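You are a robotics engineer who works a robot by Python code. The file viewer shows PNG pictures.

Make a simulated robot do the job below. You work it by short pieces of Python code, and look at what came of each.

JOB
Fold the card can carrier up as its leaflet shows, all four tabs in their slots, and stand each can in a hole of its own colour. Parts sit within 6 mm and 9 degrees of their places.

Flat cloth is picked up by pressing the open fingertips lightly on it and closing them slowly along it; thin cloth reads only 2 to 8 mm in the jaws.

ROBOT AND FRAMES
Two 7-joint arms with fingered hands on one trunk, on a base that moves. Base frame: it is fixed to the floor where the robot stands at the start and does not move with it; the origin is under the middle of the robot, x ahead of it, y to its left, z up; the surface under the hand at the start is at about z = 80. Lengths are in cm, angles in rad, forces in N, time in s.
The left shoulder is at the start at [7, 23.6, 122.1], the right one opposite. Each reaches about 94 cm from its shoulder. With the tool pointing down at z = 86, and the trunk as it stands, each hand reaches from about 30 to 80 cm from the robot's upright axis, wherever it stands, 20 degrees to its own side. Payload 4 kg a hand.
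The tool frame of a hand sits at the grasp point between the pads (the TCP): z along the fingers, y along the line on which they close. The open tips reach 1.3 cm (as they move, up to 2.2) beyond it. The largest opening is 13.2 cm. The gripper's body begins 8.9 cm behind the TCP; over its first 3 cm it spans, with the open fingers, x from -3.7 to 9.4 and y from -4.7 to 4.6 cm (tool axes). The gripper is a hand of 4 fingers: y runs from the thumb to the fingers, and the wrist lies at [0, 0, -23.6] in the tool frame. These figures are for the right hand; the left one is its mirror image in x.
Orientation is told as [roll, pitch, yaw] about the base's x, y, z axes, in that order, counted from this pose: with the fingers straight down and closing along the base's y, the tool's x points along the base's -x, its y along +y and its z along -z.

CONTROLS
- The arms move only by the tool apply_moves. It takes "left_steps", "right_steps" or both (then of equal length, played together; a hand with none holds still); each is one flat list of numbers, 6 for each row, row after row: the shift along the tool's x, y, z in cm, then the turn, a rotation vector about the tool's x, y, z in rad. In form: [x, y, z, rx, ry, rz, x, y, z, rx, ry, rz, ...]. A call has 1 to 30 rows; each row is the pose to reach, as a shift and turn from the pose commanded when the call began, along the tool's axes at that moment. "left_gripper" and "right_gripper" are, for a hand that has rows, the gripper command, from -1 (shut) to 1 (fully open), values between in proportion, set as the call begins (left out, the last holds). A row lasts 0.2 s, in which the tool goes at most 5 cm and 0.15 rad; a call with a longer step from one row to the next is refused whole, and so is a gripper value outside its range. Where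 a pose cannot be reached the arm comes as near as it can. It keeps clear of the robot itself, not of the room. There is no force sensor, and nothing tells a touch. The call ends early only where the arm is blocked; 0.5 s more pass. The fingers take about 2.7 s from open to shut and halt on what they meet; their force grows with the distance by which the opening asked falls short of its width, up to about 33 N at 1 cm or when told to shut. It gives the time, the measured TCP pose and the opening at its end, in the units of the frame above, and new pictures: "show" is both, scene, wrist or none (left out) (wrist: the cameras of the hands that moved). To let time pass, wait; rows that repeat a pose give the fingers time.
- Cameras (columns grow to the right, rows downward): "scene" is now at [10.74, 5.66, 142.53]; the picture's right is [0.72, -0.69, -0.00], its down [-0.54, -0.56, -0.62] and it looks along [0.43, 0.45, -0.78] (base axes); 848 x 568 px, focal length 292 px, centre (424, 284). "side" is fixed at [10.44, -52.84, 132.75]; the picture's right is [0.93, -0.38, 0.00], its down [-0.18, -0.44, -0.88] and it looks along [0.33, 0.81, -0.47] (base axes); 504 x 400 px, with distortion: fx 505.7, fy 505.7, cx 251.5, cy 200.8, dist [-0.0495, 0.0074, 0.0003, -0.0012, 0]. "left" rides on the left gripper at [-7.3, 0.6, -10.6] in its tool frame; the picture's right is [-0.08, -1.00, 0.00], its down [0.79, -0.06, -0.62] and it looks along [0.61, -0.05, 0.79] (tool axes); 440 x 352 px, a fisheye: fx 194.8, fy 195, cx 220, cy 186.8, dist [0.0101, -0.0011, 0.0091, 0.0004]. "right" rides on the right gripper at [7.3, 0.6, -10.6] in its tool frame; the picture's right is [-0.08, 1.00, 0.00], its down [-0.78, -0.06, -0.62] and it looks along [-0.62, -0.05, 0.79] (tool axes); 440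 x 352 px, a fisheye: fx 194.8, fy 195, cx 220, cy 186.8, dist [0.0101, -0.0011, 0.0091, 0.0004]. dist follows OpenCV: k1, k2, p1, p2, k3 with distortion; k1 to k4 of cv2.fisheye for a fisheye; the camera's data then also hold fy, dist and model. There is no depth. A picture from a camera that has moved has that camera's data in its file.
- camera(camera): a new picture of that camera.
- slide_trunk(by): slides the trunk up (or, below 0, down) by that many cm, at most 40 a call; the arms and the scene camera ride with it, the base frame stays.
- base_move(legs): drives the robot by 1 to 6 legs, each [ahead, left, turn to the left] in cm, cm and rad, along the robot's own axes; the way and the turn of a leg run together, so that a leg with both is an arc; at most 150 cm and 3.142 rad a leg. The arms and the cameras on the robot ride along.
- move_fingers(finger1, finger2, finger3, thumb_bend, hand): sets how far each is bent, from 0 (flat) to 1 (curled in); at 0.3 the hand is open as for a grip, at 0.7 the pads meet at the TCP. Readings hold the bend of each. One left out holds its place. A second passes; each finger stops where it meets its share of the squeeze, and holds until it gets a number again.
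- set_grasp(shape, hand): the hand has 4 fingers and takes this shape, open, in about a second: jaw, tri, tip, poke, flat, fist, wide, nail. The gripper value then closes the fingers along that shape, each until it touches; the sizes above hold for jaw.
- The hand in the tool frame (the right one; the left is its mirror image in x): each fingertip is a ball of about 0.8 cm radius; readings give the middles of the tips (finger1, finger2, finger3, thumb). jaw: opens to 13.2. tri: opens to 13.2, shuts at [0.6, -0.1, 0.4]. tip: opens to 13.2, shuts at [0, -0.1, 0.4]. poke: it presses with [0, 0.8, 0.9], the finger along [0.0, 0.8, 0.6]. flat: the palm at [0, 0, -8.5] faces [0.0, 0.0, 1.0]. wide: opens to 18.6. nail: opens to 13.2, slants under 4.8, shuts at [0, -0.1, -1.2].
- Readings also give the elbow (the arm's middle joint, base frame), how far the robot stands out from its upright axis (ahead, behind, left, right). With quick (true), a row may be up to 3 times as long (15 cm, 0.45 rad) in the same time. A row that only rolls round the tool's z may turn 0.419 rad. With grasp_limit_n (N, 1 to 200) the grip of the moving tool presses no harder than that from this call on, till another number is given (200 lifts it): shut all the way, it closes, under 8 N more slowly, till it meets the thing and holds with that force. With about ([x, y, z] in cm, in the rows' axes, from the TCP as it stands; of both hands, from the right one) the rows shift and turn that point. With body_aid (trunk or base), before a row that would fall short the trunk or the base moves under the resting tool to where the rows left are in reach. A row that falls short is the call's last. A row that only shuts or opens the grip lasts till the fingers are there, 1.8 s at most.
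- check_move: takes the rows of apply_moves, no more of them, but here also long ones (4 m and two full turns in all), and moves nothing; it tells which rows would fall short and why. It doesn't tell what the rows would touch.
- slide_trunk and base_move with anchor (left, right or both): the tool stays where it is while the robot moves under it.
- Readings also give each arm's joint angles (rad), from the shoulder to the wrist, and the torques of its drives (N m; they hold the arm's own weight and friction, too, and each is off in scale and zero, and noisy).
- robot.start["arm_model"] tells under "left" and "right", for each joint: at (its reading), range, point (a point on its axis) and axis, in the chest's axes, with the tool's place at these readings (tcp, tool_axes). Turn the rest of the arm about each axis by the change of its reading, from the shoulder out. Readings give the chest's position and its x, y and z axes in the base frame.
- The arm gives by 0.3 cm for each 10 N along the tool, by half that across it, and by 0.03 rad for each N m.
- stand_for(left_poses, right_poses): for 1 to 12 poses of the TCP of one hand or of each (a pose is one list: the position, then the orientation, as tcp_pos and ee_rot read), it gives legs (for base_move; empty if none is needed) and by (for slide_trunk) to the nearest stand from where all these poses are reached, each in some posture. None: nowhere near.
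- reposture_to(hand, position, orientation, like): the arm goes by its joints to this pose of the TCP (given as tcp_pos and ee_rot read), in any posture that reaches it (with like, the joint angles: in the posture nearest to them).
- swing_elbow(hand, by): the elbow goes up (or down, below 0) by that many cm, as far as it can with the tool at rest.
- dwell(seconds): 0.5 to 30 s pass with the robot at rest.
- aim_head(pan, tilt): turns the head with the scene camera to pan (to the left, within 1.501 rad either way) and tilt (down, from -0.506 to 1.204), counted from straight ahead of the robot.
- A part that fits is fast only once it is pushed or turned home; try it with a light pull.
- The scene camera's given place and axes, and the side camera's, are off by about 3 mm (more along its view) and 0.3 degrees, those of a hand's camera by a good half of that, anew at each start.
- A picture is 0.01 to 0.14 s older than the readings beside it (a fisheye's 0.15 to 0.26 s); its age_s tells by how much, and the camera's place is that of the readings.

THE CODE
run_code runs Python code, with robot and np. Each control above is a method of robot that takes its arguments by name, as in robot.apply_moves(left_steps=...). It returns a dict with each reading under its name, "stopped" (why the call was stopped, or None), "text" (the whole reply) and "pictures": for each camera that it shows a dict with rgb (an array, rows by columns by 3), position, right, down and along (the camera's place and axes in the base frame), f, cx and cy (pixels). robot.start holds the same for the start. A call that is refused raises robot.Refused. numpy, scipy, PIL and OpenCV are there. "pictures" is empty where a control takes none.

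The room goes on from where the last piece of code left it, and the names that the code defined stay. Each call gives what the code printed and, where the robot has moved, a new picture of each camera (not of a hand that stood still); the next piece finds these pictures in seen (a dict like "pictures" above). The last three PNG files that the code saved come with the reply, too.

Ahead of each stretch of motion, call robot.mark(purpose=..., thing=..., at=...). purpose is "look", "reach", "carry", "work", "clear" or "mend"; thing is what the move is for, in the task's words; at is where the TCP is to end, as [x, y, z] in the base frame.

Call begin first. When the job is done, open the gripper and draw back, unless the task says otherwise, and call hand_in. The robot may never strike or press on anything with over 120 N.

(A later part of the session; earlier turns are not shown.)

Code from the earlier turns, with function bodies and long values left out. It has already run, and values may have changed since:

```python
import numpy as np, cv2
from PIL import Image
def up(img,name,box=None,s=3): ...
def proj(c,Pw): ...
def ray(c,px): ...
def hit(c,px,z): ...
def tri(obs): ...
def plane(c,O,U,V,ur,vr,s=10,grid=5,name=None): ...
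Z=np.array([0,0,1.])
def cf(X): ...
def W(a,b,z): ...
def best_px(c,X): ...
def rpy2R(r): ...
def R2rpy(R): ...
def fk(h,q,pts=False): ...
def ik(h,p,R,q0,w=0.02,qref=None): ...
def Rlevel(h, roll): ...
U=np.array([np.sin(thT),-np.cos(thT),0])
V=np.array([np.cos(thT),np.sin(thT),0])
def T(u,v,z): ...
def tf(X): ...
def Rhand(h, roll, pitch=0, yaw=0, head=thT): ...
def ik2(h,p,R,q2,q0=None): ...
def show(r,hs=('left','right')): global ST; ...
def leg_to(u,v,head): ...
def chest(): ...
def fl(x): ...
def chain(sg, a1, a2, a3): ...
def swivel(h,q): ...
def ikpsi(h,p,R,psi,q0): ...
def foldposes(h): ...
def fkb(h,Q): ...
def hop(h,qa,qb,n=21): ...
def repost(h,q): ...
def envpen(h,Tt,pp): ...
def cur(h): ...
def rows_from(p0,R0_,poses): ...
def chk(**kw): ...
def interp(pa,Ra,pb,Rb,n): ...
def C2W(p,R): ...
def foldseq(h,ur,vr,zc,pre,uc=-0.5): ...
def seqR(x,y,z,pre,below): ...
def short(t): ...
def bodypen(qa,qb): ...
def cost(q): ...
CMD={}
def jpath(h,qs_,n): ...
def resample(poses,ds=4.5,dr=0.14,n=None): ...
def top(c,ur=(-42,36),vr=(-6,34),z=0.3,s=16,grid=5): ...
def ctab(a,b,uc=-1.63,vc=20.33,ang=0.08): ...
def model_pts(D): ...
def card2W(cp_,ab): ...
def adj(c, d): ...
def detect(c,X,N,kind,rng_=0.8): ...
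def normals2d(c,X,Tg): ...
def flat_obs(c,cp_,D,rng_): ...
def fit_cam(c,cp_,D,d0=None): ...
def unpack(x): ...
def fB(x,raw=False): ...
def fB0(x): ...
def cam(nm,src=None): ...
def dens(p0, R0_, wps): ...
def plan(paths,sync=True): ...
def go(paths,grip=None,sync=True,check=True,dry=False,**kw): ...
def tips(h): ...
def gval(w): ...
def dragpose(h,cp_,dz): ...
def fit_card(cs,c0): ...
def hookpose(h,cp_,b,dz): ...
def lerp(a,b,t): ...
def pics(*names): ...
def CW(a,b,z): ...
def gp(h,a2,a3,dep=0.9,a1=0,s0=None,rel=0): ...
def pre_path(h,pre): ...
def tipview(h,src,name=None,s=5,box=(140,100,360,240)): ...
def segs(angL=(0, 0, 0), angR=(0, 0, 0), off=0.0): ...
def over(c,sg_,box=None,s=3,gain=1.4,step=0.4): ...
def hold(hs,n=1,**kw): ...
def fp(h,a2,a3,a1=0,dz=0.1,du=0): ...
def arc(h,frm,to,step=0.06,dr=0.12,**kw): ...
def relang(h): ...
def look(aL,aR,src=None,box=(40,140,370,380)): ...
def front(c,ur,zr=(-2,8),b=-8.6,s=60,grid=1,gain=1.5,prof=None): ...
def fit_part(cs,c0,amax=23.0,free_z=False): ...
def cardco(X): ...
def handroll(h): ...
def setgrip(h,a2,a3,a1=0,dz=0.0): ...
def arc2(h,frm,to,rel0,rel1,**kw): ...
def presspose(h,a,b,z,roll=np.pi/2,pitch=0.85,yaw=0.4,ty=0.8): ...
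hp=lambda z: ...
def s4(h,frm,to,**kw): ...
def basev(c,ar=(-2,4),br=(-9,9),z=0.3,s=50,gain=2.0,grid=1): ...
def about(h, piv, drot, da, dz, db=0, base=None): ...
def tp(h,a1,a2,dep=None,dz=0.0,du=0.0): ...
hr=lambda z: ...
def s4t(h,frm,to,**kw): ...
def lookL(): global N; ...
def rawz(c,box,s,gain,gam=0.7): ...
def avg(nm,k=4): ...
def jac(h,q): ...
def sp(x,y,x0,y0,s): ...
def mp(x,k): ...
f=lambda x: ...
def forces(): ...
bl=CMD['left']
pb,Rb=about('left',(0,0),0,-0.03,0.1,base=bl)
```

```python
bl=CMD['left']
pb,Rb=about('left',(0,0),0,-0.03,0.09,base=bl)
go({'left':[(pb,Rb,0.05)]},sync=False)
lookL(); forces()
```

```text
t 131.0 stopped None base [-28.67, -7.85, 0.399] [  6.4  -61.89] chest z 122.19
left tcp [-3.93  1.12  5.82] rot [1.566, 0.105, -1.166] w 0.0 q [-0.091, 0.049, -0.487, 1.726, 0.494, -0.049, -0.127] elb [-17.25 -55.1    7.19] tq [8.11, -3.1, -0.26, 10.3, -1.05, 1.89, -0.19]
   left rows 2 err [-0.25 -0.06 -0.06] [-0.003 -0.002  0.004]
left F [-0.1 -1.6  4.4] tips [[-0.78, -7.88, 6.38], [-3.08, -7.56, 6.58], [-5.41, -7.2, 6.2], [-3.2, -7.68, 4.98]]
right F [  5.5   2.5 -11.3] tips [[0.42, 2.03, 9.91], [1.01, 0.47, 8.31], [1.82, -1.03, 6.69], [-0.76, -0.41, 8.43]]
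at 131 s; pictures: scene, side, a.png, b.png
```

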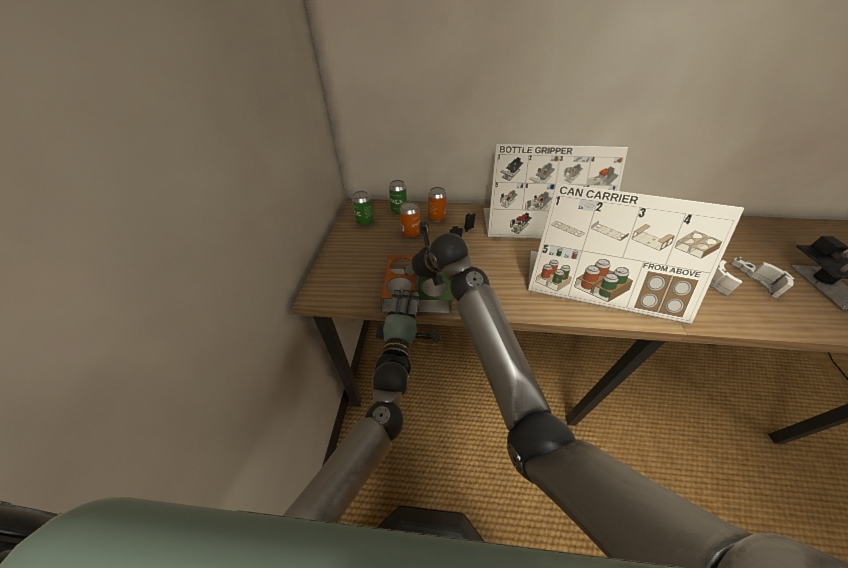

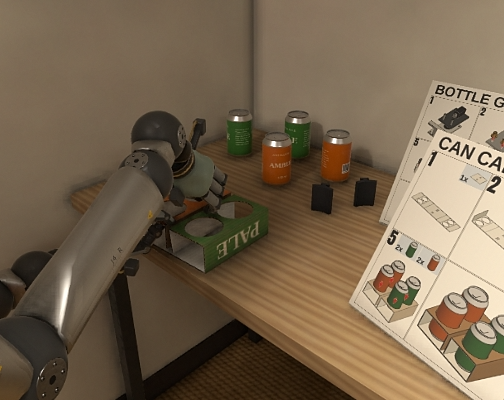

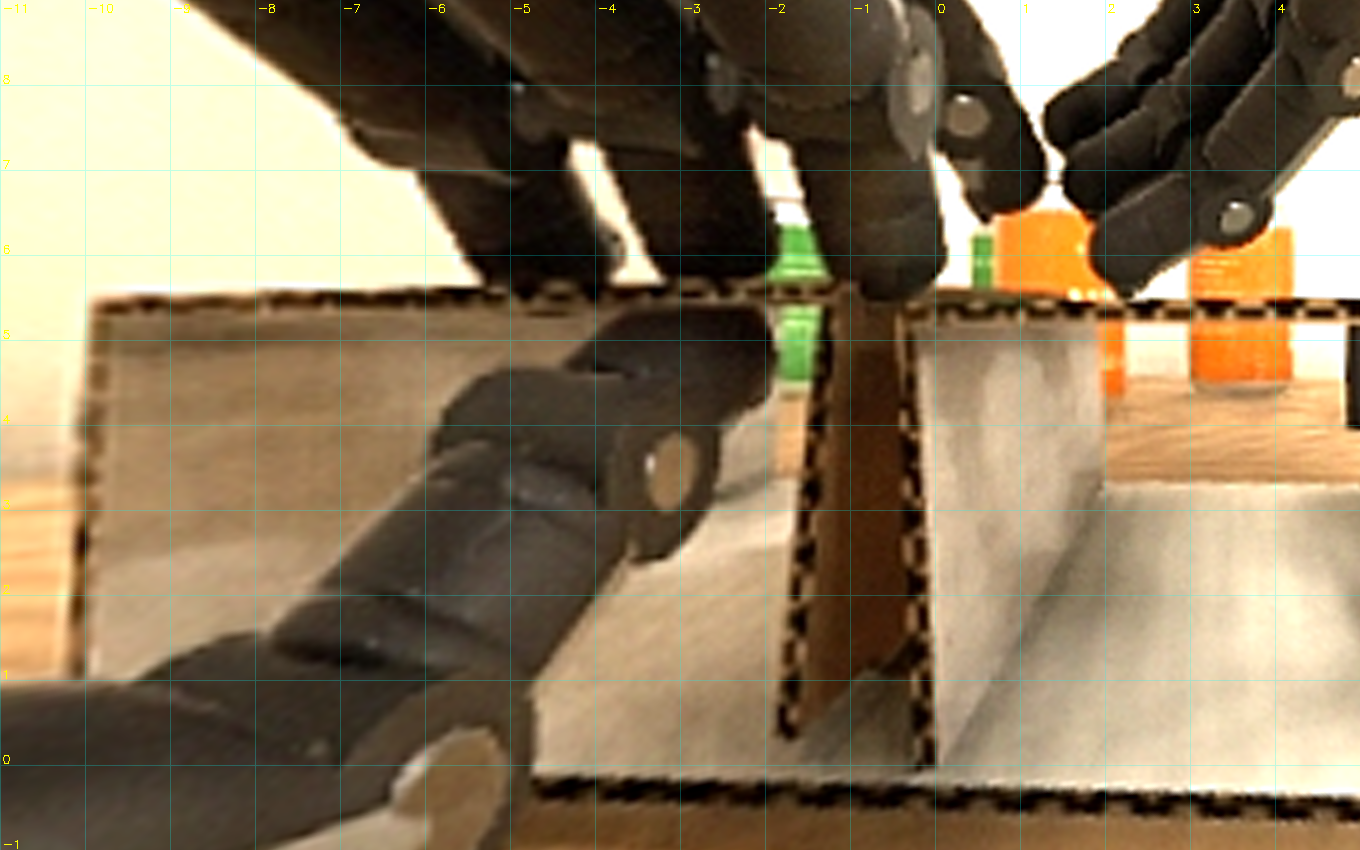

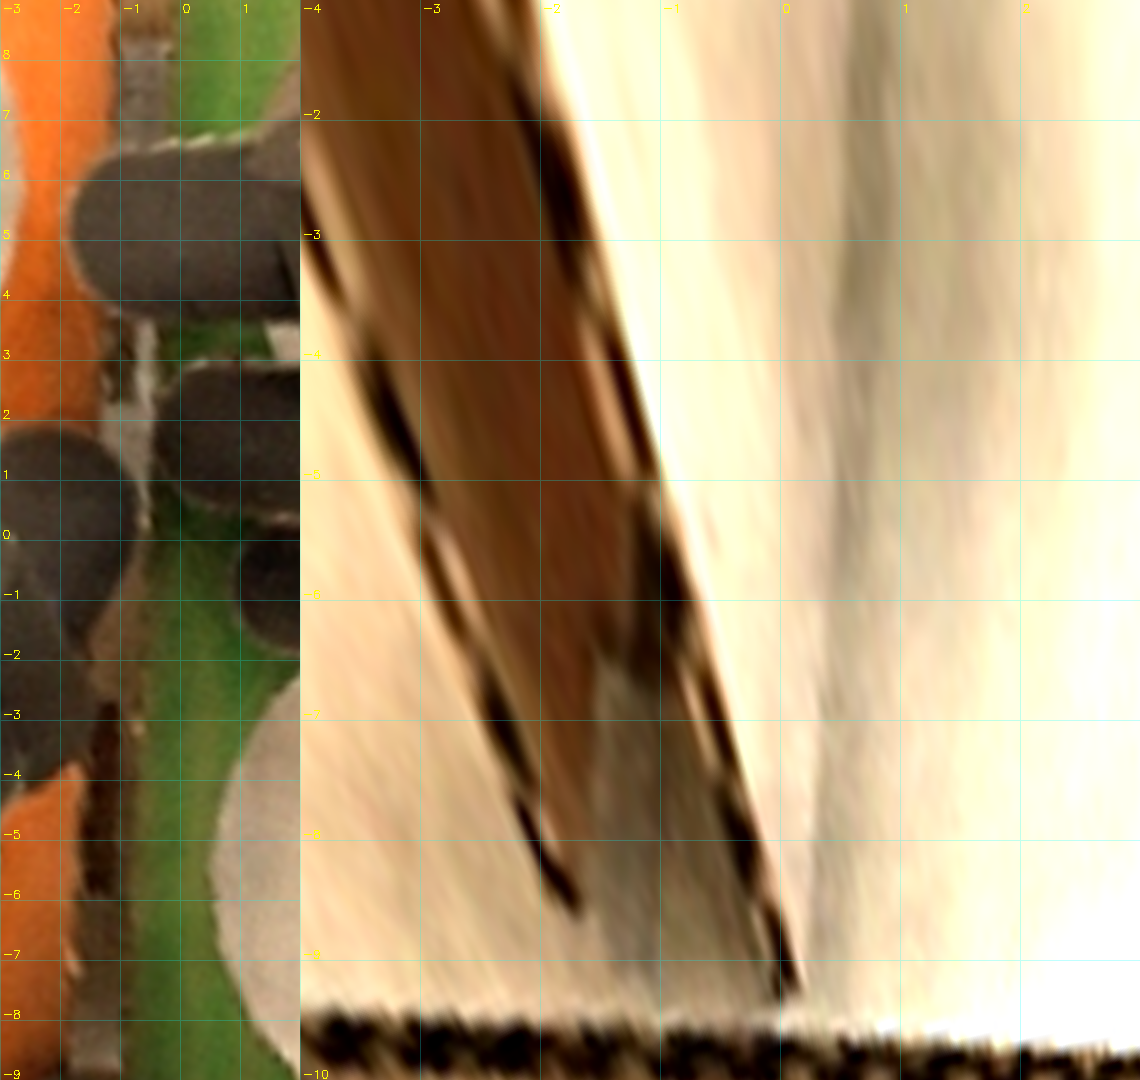

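```python
def flapgap(c):
    im=front(c,(-2.6,0.6),(0.55,1.05),s=100,grid=0,gain=3).astype(float).sum(2).mean(0)
    k=np.convolve(im,np.ones(9)/9,'same'); g=np.gradient(k); a=-2.6+np.arange(len(k))/100
    i=10+np.argmin(g[10:200]); j=200+np.argmax(g[200:-10]); return a[i],a[j],a[j]-a[i]
g0=flapgap(avg('left',2)); print(g0)
for it in range(4):
    pb,Rb=about('left',(0,0),0,0.0,0.04,base=CMD['left'])
    go({'left':[(pb,Rb,0.05)]},sync=False,check=False)
    g=flapgap(avg('left',2)); print(g)
    if abs(g[2]-g0[2])>0.09: break
lookL(); forces()
```

```text
(np.float64(-1.85), np.float64(-0.03000000000000025), np.float64(1.8199999999999998))
t 131.6 stopped None base [-28.67, -7.85, 0.399] [  6.4  -61.89] chest z 122.14
left tcp [-3.98  0.96  5.93] rot [1.568, 0.102, -1.168] w 0.0 q [-0.093, 0.049, -0.487, 1.728, 0.492, -0.049, -0.127] elb [-17.25 -55.1    7.19] tq [7.97, -3.17, 0.07, 10.55, -0.85, 1.97, -0.12]
   left rows 1 err [-0.3  -0.22  0.01] [-0.001 -0.005  0.002]
(np.float64(-1.3800000000000001), np.float64(-0.020000000000000018), np.float64(1.36))
left F [-1.  -2.2  4.8] tips [[-0.85, -8.04, 6.5], [-3.15, -7.73, 6.69], [-5.48, -7.35, 6.31], [-3.27, -7.83, 5.09]]
right F [ 5.6 -1.1 -9.8] tips [[0.44, 2.05, 9.9], [1.03, 0.48, 8.3], [1.83, -1.02, 6.73], [-0.74, -0.4, 8.42]]
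at 132 s; pictures: scene, side, a.png, b.png
```

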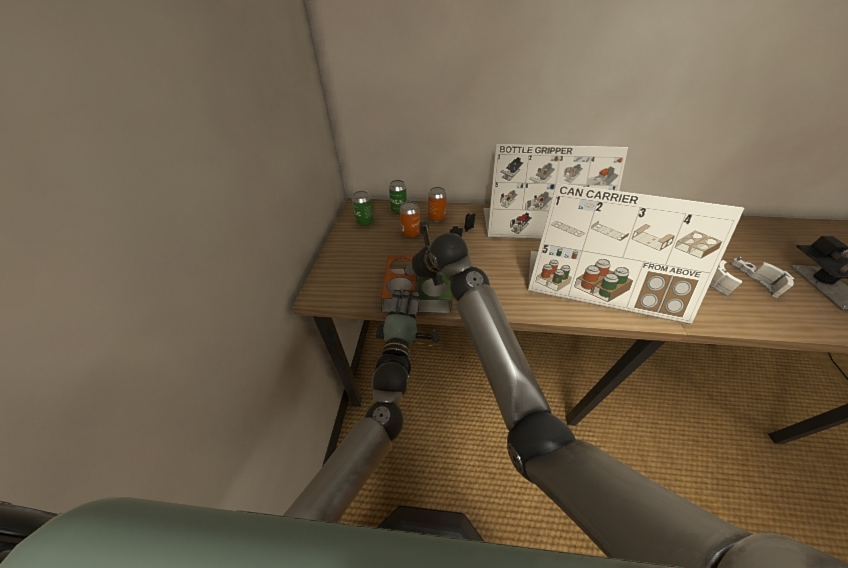

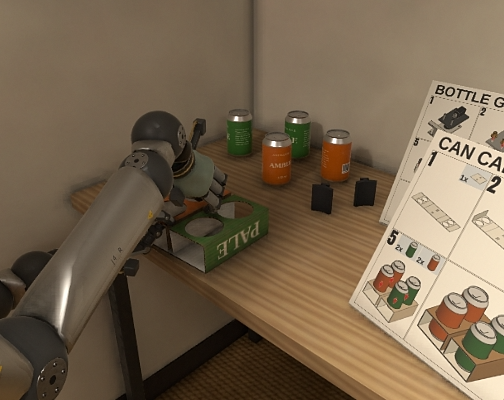

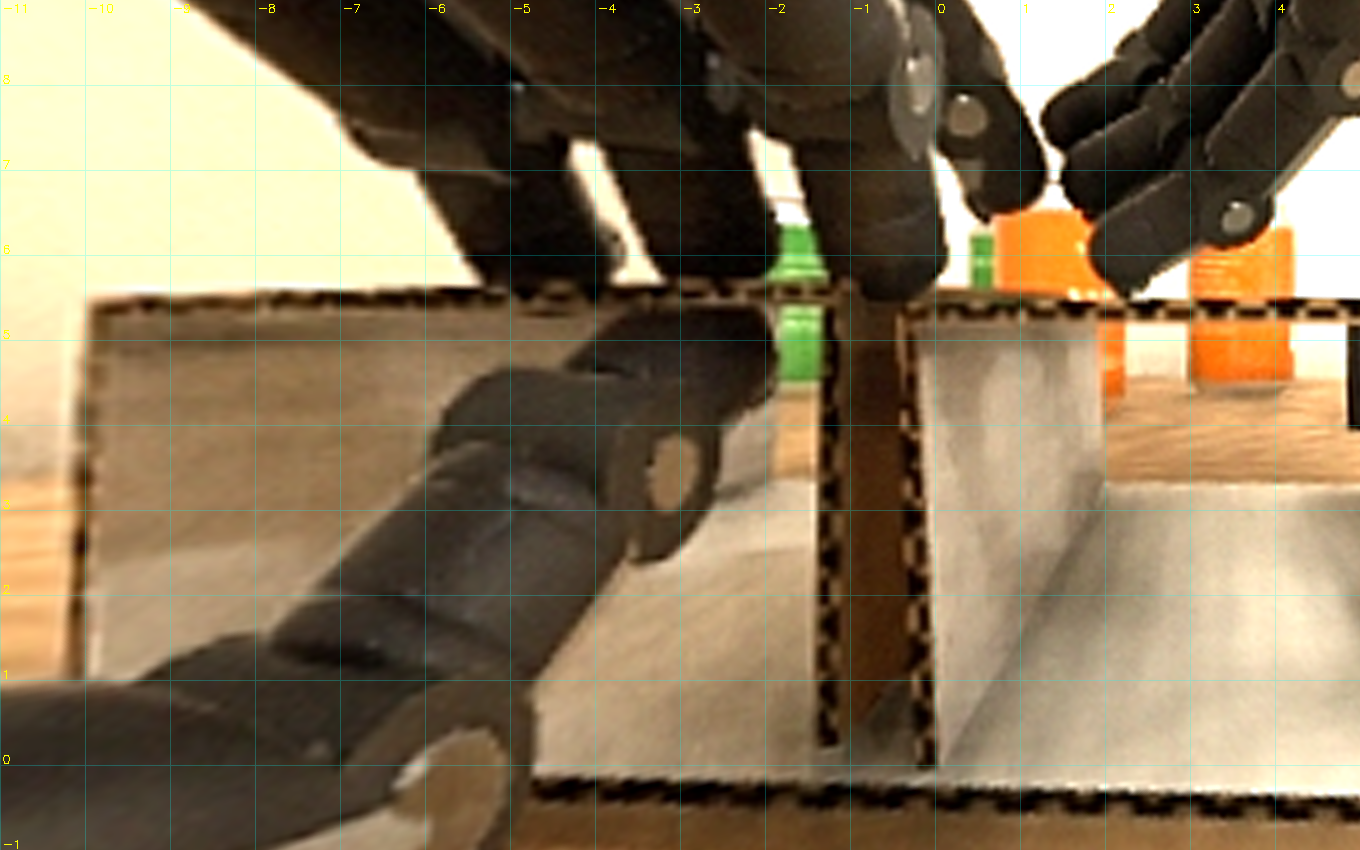

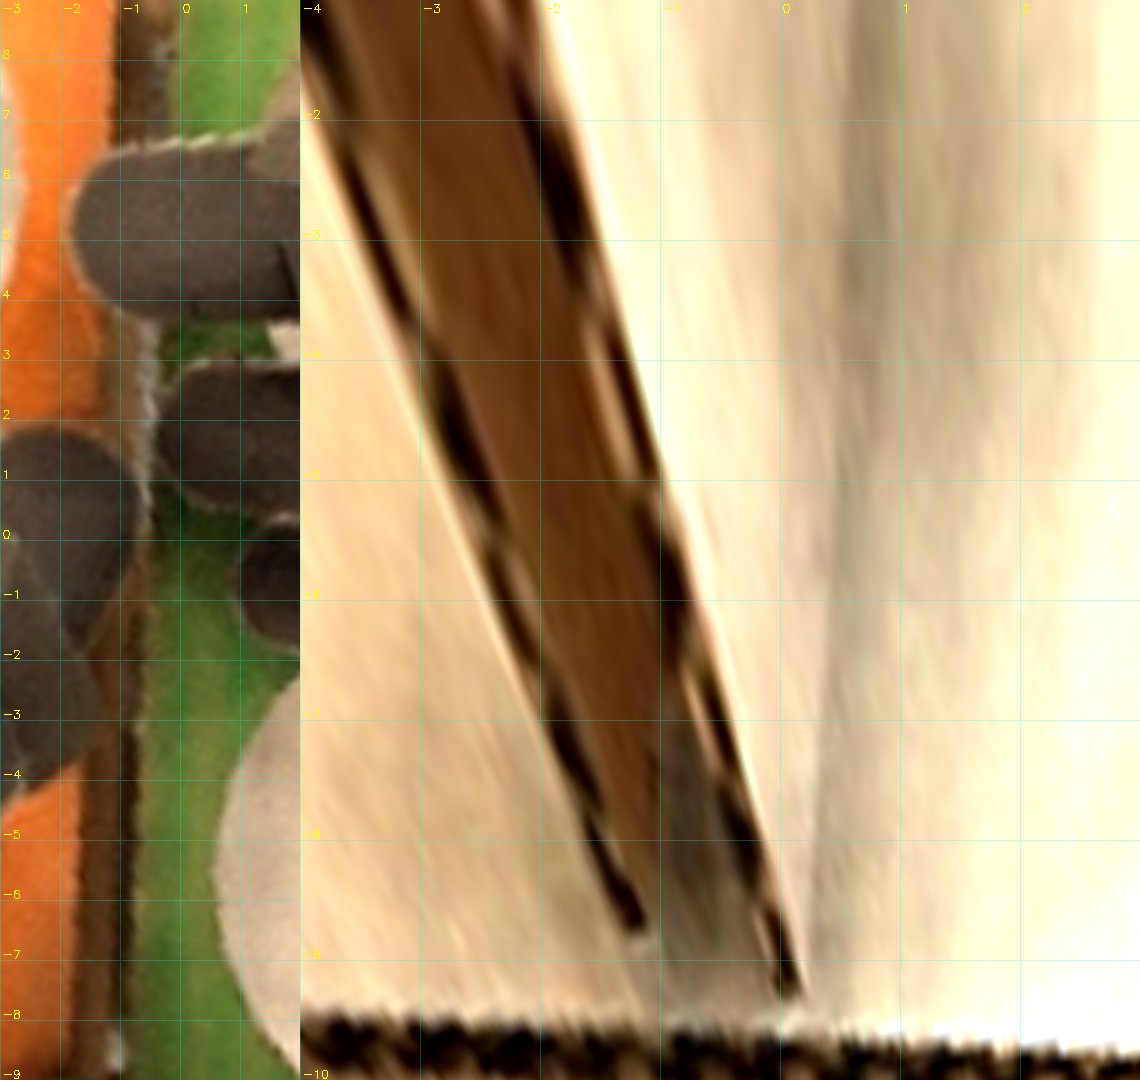

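```python
cl=avg('left',12); cr=avg('right',12); cs=avg('side',8)
im=np.clip(cl['rgb']*4.5,0,255).astype(np.uint8)
Image.fromarray(cv2.resize(im[105:175,255:330],None,fx=15,fy=15,interpolation=cv2.INTER_CUBIC)).save('a.png')
im=np.clip(cr['rgb']*3.5,0,255).astype(np.uint8)
Image.fromarray(cv2.resize(im[80:290,150:270],None,fx=6,fy=6,interpolation=cv2.INTER_CUBIC)).save('b.png')
print(cardco(np.asarray(cl['position'])),cardco(np.asarray(cr['position'])))
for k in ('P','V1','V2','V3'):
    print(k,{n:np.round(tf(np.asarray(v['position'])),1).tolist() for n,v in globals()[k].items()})
```

```text
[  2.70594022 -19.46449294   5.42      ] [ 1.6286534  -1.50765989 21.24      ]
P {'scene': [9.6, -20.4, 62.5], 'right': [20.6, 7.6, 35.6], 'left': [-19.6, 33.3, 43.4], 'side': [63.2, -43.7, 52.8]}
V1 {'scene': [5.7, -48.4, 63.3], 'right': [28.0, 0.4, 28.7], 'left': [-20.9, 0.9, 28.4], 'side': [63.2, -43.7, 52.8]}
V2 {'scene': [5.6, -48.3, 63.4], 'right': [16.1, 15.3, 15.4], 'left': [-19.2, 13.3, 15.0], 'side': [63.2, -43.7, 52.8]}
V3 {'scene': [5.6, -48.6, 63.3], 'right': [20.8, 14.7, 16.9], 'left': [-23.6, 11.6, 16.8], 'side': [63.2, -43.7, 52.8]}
at 132 s; pictures: a.png, b.png
```

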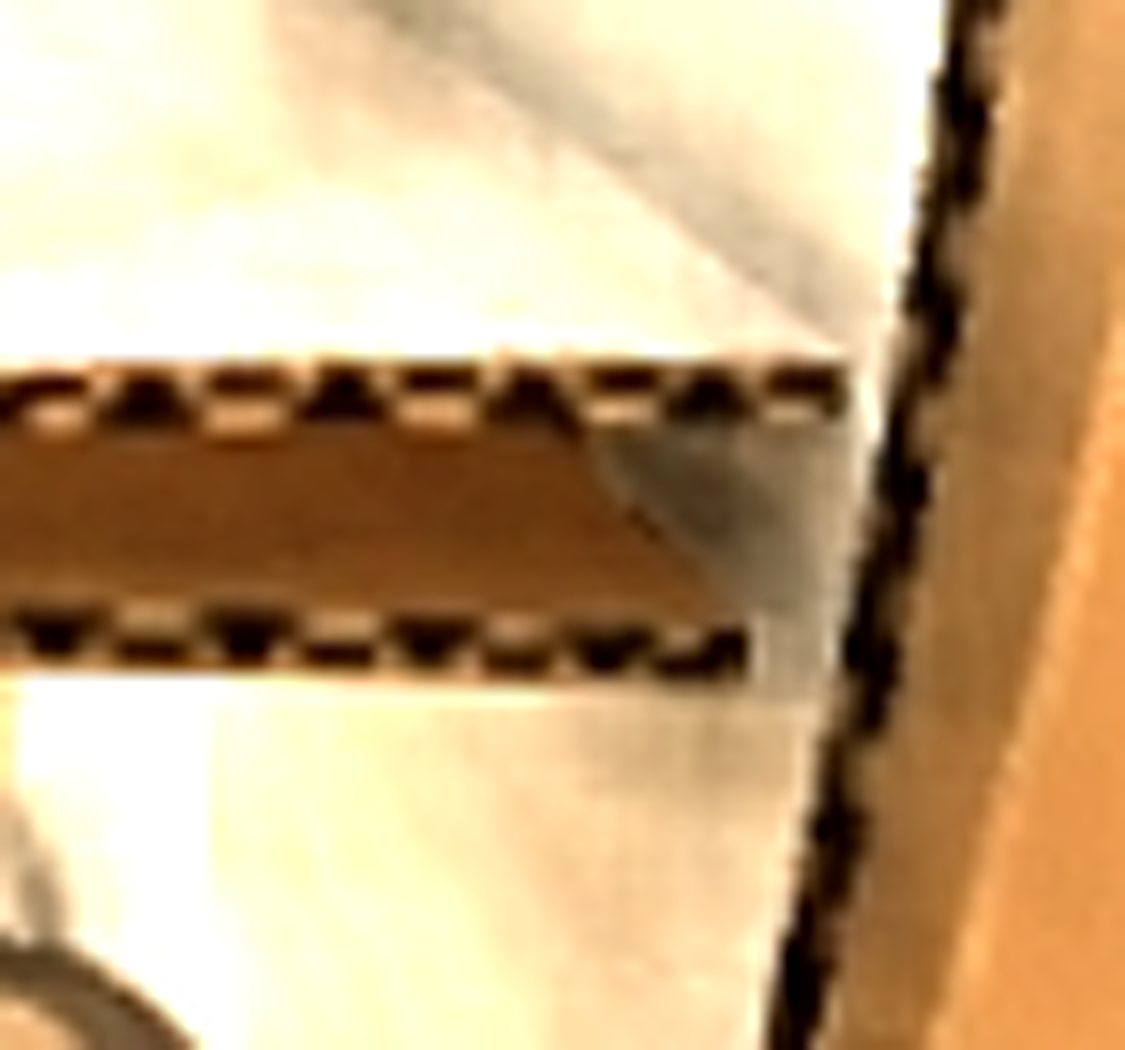

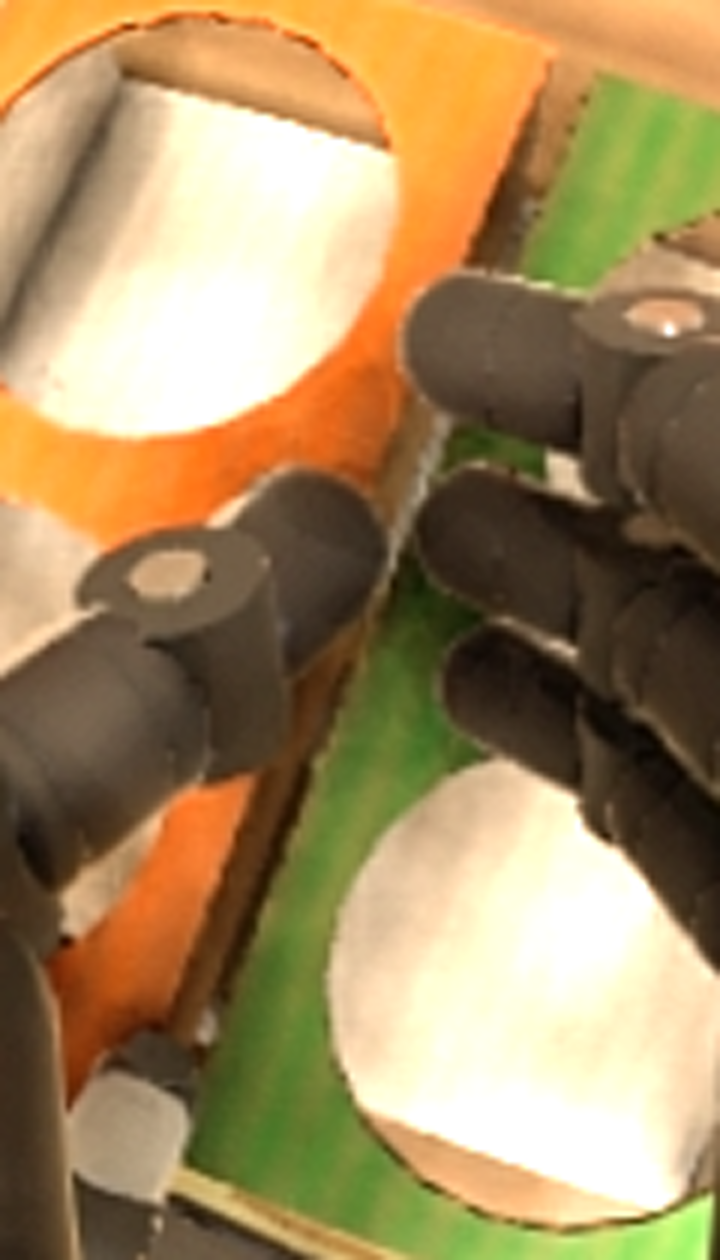

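```python
bl=CMD['left']
pa,Ra=about('left',(0,0),0,-0.15,-0.2,base=bl); pb,Rb=about('left',(0,0),0,-0.5,-0.3,base=bl); pc,Rc=about('left',(0,0),0,-0.5,-0.65,base=bl)
robot.mark(purpose='work',thing='orange tabs into their slots',at=list(pc))
go({'left':[(pa,Ra,0.3),(pb,Rb,0.2),(pc,Rc,0.18)]},sync=False)
lookL(); forces(); print(flapgap(avg('left',2)))
```

```text
t 132.8 stopped None base [-28.67, -7.85, 0.399] [  6.4  -61.89] chest z 122.07
left tcp [-4.09  1.17  5.78] rot [1.573, 0.099, -1.173] w 0.0 q [-0.093, 0.054, -0.483, 1.721, 0.483, -0.038, -0.115] elb [-17.62 -55.23   7.57] tq [4.96, -1.05, 2.93, 6.84, 1.24, 0.45, -0.18]
   left rows 5 err [0.09 0.05 0.51] [ 0.004 -0.008 -0.003]
left F [-5.   1.1 -1.6] tips [[-0.93, -7.83, 6.36], [-3.23, -7.51, 6.54], [-5.55, -7.12, 6.15], [-3.34, -7.61, 4.94]]
right F [  5.2   0.9 -10.4] tips [[0.62, 2.09, 9.84], [1.2, 0.53, 8.24], [2.0, -0.97, 6.66], [-0.56, -0.35, 8.36]]
(np.float64(-1.3800000000000001), np.float64(0.020000000000000018), np.float64(1.4000000000000001))
at 133 s; pictures: scene, side, a.png, b.png
```

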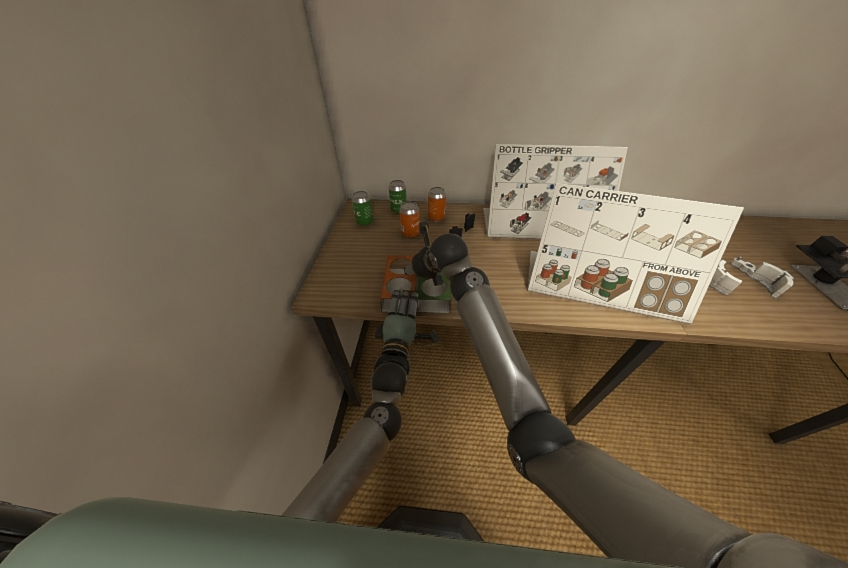

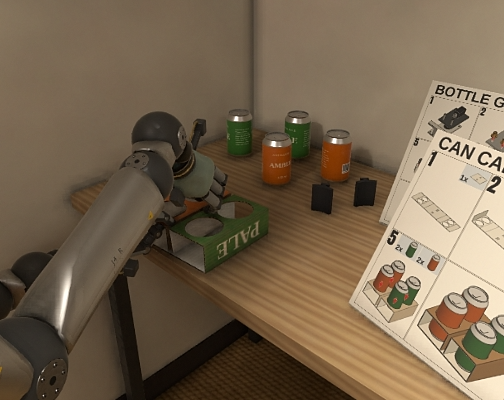

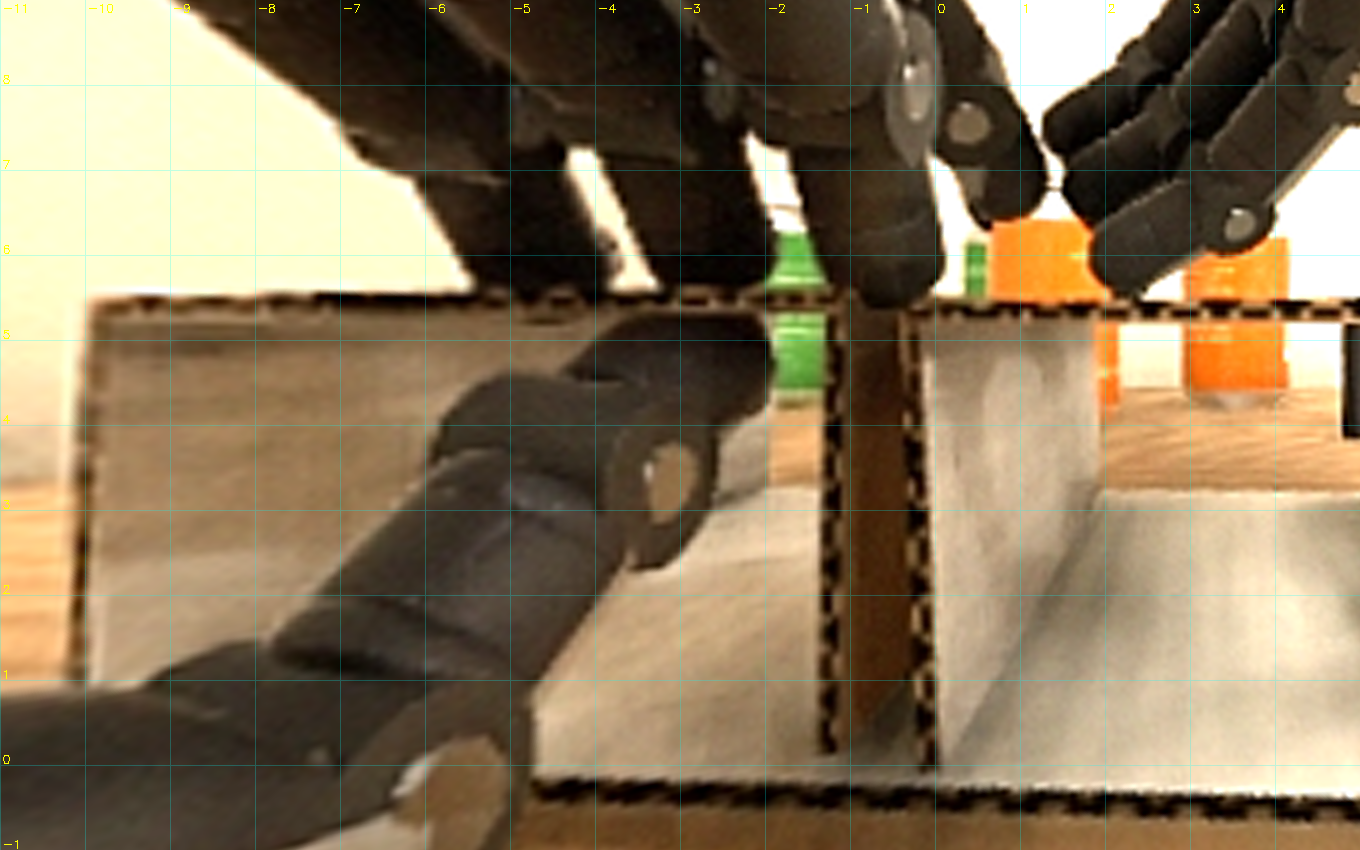

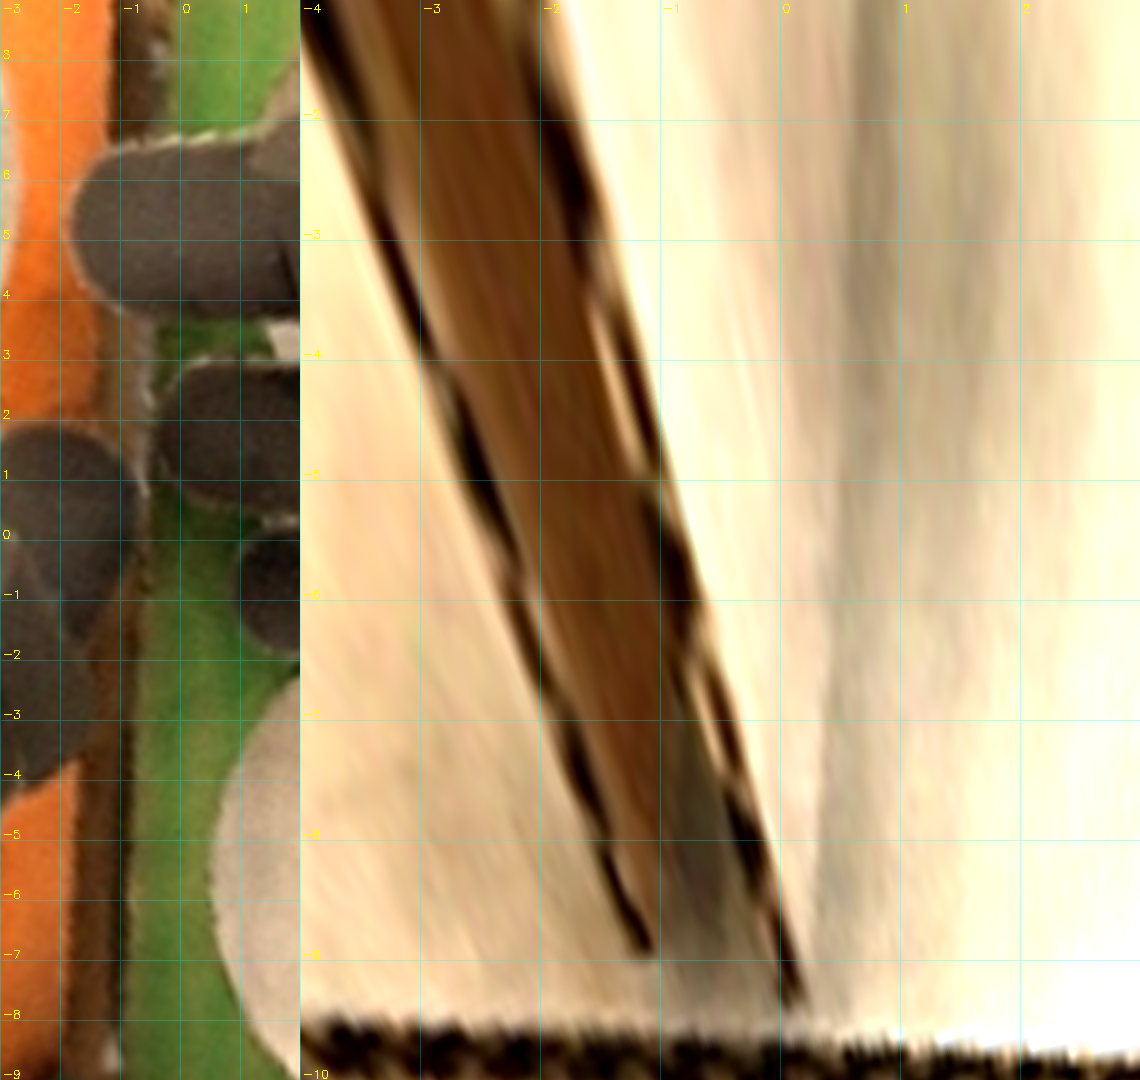

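```python
bl=CMD['left']
pc,Rc=about('left',(0,0),0,0.15,-0.4,base=bl)
robot.mark(purpose='work',thing='press the orange tabs home',at=list(pc))
go({'left':[(pc,Rc,0.2)]},sync=False)
lookL(); forces(); print(flapgap(avg('left',2)))
```

```text
t 133.7 stopped None base [-28.67, -7.85, 0.399] [  6.4  -61.89] chest z 122.08
left tcp [-3.94  1.1   5.43] rot [1.581, 0.1, -1.174] w 0.0 q [-0.089, 0.052, -0.482, 1.707, 0.482, -0.024, -0.11] elb [-17.54 -55.33   7.39] tq [2.66, -0.07, 3.43, 3.96, 1.35, -0.89, -0.16]
   left rows 3 err [ 0.09 -0.04  0.56] [ 0.011 -0.007 -0.005]
left F [-4.8  3.  -6.9] tips [[-0.78, -7.95, 6.1], [-3.09, -7.56, 6.17], [-5.35, -7.28, 5.95], [-3.23, -7.7, 4.76]]
right F [  5.8   1.5 -10.7] tips [[0.64, 2.05, 9.89], [1.22, 0.48, 8.29], [2.07, -1.02, 6.73], [-0.55, -0.39, 8.41]]
(np.float64(-1.4200000000000002), np.float64(-0.07000000000000028), np.float64(1.3499999999999999))
at 134 s; pictures: scene, side, a.png, b.png
```

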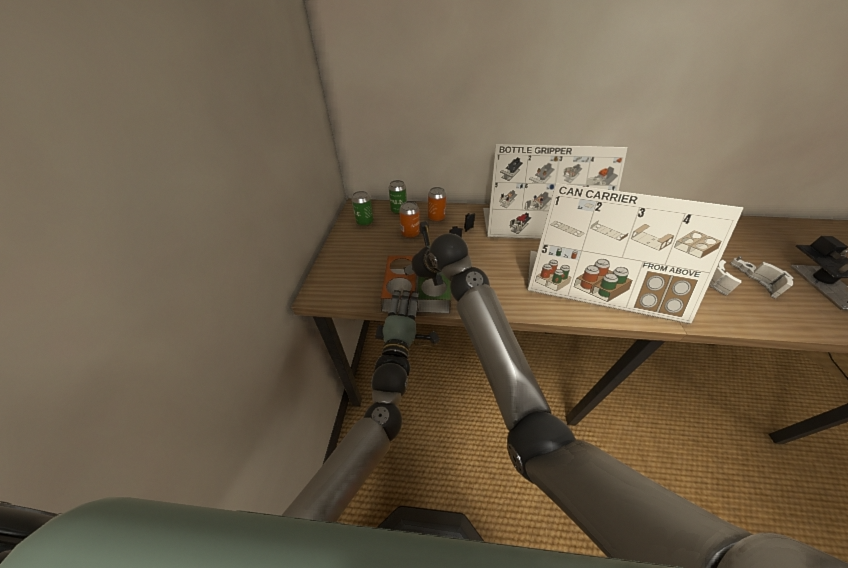

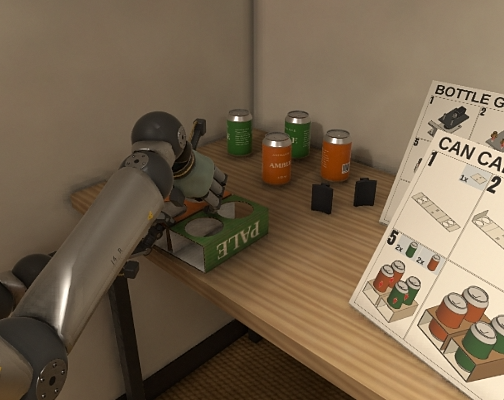

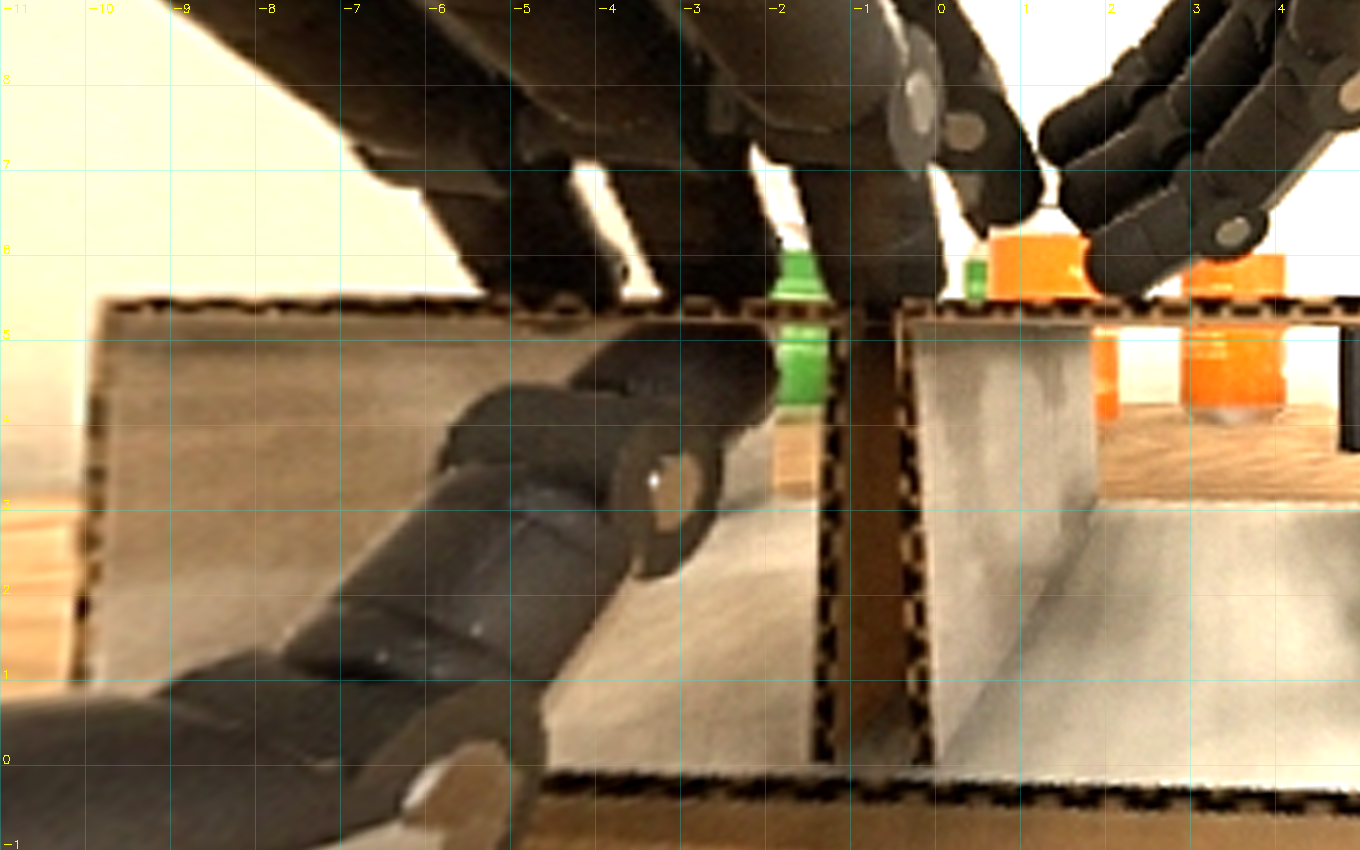

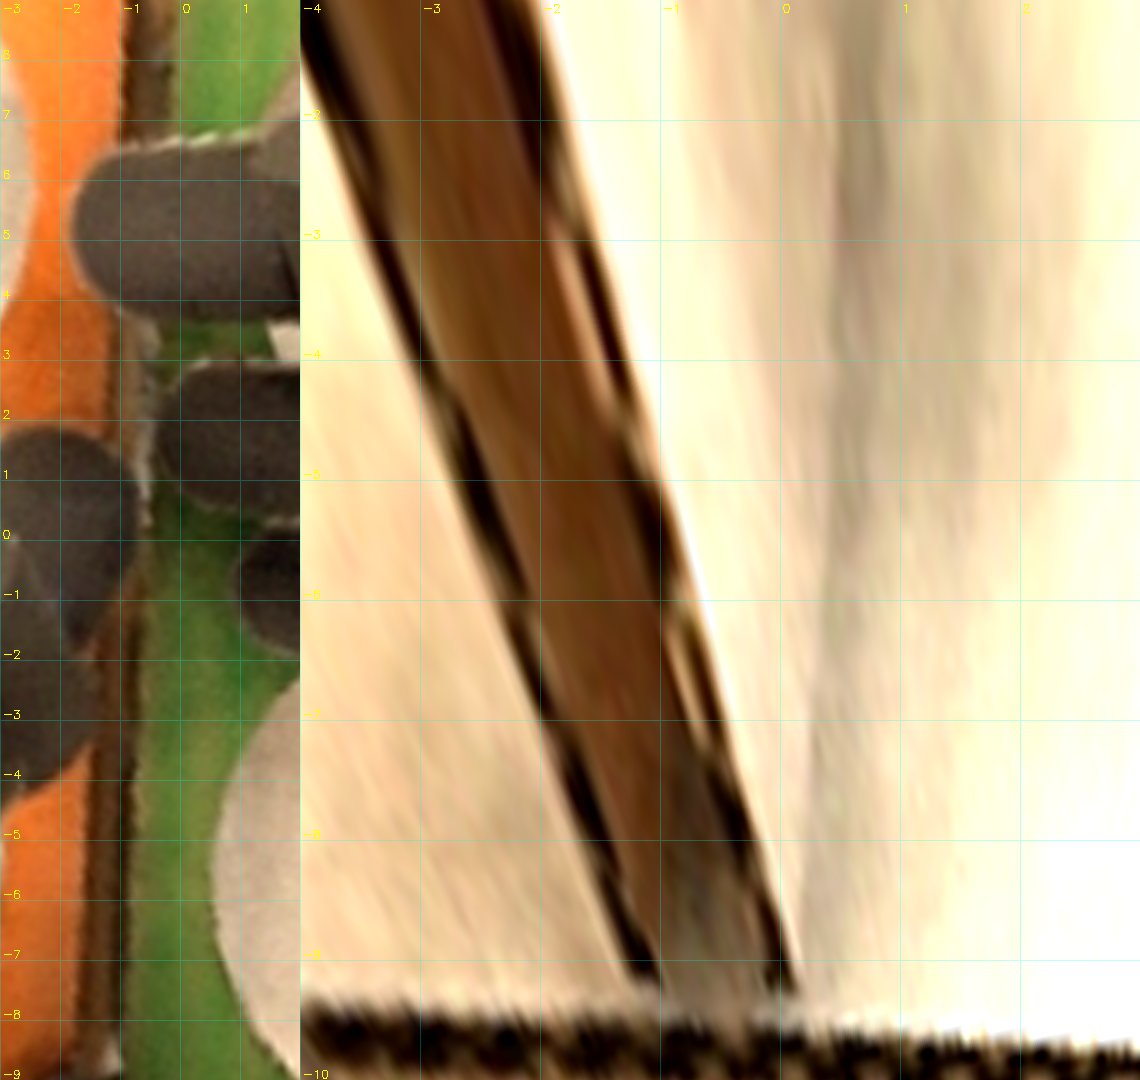

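```python
pm,Rm=cur('left'); Rl=CMD['left'][1]; br=CMD['right']; prm=cur('right')[0]
robot.mark(purpose='clear',thing='let go of the folded carrier',at=list(pm+0.15*Z-6*V))
go({'left':[(pm+0.1*Z+0.03*U,Rl,0.3)]},sync=False)
hold(('left',),1,left_gripper=gval(2.6))
go({'left':[(pm+0.15*Z-6*V,Rl,1.5)],'right':[(prm+0.3*Z,br[1],0.6),(prm+5*Z-1*V+1*U,br[1],2.0)]},sync=False)
N=pics('side','scene','left','right')
Image.fromarray(front(cam('left',N),(-12,10),(-1,8),s=62,gain=2.8)).save('a.png')
Image.fromarray(basev(cam('right',N),(-12,12),(-10,10),z=5.6,s=45)).save('b.png')
```

```text
t 134.7 stopped None base [-28.67, -7.85, 0.399] [  6.4  -61.89] chest z 122.1
left tcp [-3.94  1.1   5.72] rot [1.567, 0.103, -1.171] w 0.0 q [-0.093, 0.051, -0.485, 1.723, 0.487, -0.044, -0.122] elb [-17.73 -55.19   7.3 ] tq [8.07, -2.29, 2.1, 9.94, 0.6, 1.79, -0.2]
   left rows 3 err [-0.03  0.    0.19] [-0.002 -0.004 -0.001]
t 137.0 stopped None base [-28.67, -7.85, 0.399] [  6.4  -61.89] chest z 122.11
left tcp [-4.08  1.21  5.57] rot [1.569, 0.108, -1.169] w 2.58 q [-0.091, 0.052, -0.483, 1.717, 0.489, -0.042, -0.126] elb [-17.37 -55.34   7.16] tq [6.93, -2.64, 1.02, 8.57, -0.21, 1.21, 0.06]
t 139.1 stopped None base [-28.67, -7.85, 0.399] [  6.4  -61.89] chest z 121.96
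left tcp [-4.18 -4.93  5.54] rot [1.567, 0.108, -1.168] w 2.58 q [-0.251, 0.089, -0.524, 1.868, 0.531, -0.007, -0.171] elb [-18.61 -60.65   7.51] tq [3.03, -1.48, 0.63, 8.93, -0.13, 1.15, 0.02]
right tcp [-0.3   8.4  13.52] rot [0.007, 0.723, -2.238] w 0.41 q [0.564, -0.239, -0.325, 1.517, -0.265, -1.393, 1.74] elb [ 20.99 -34.63  15.18] tq [18.08, -7.5, -0.08, 7.21, 0.3, 0.58, 0.01]
   left rows 5 err [-0.24 -0.03 -0.04] [-0.002  0.001  0.002]
   right rows 5 err [-0.19  0.05 -0.15] [-0.004 -0.004 -0.003]
at 139 s; pictures: scene, right, left, side, a.png, b.png
```

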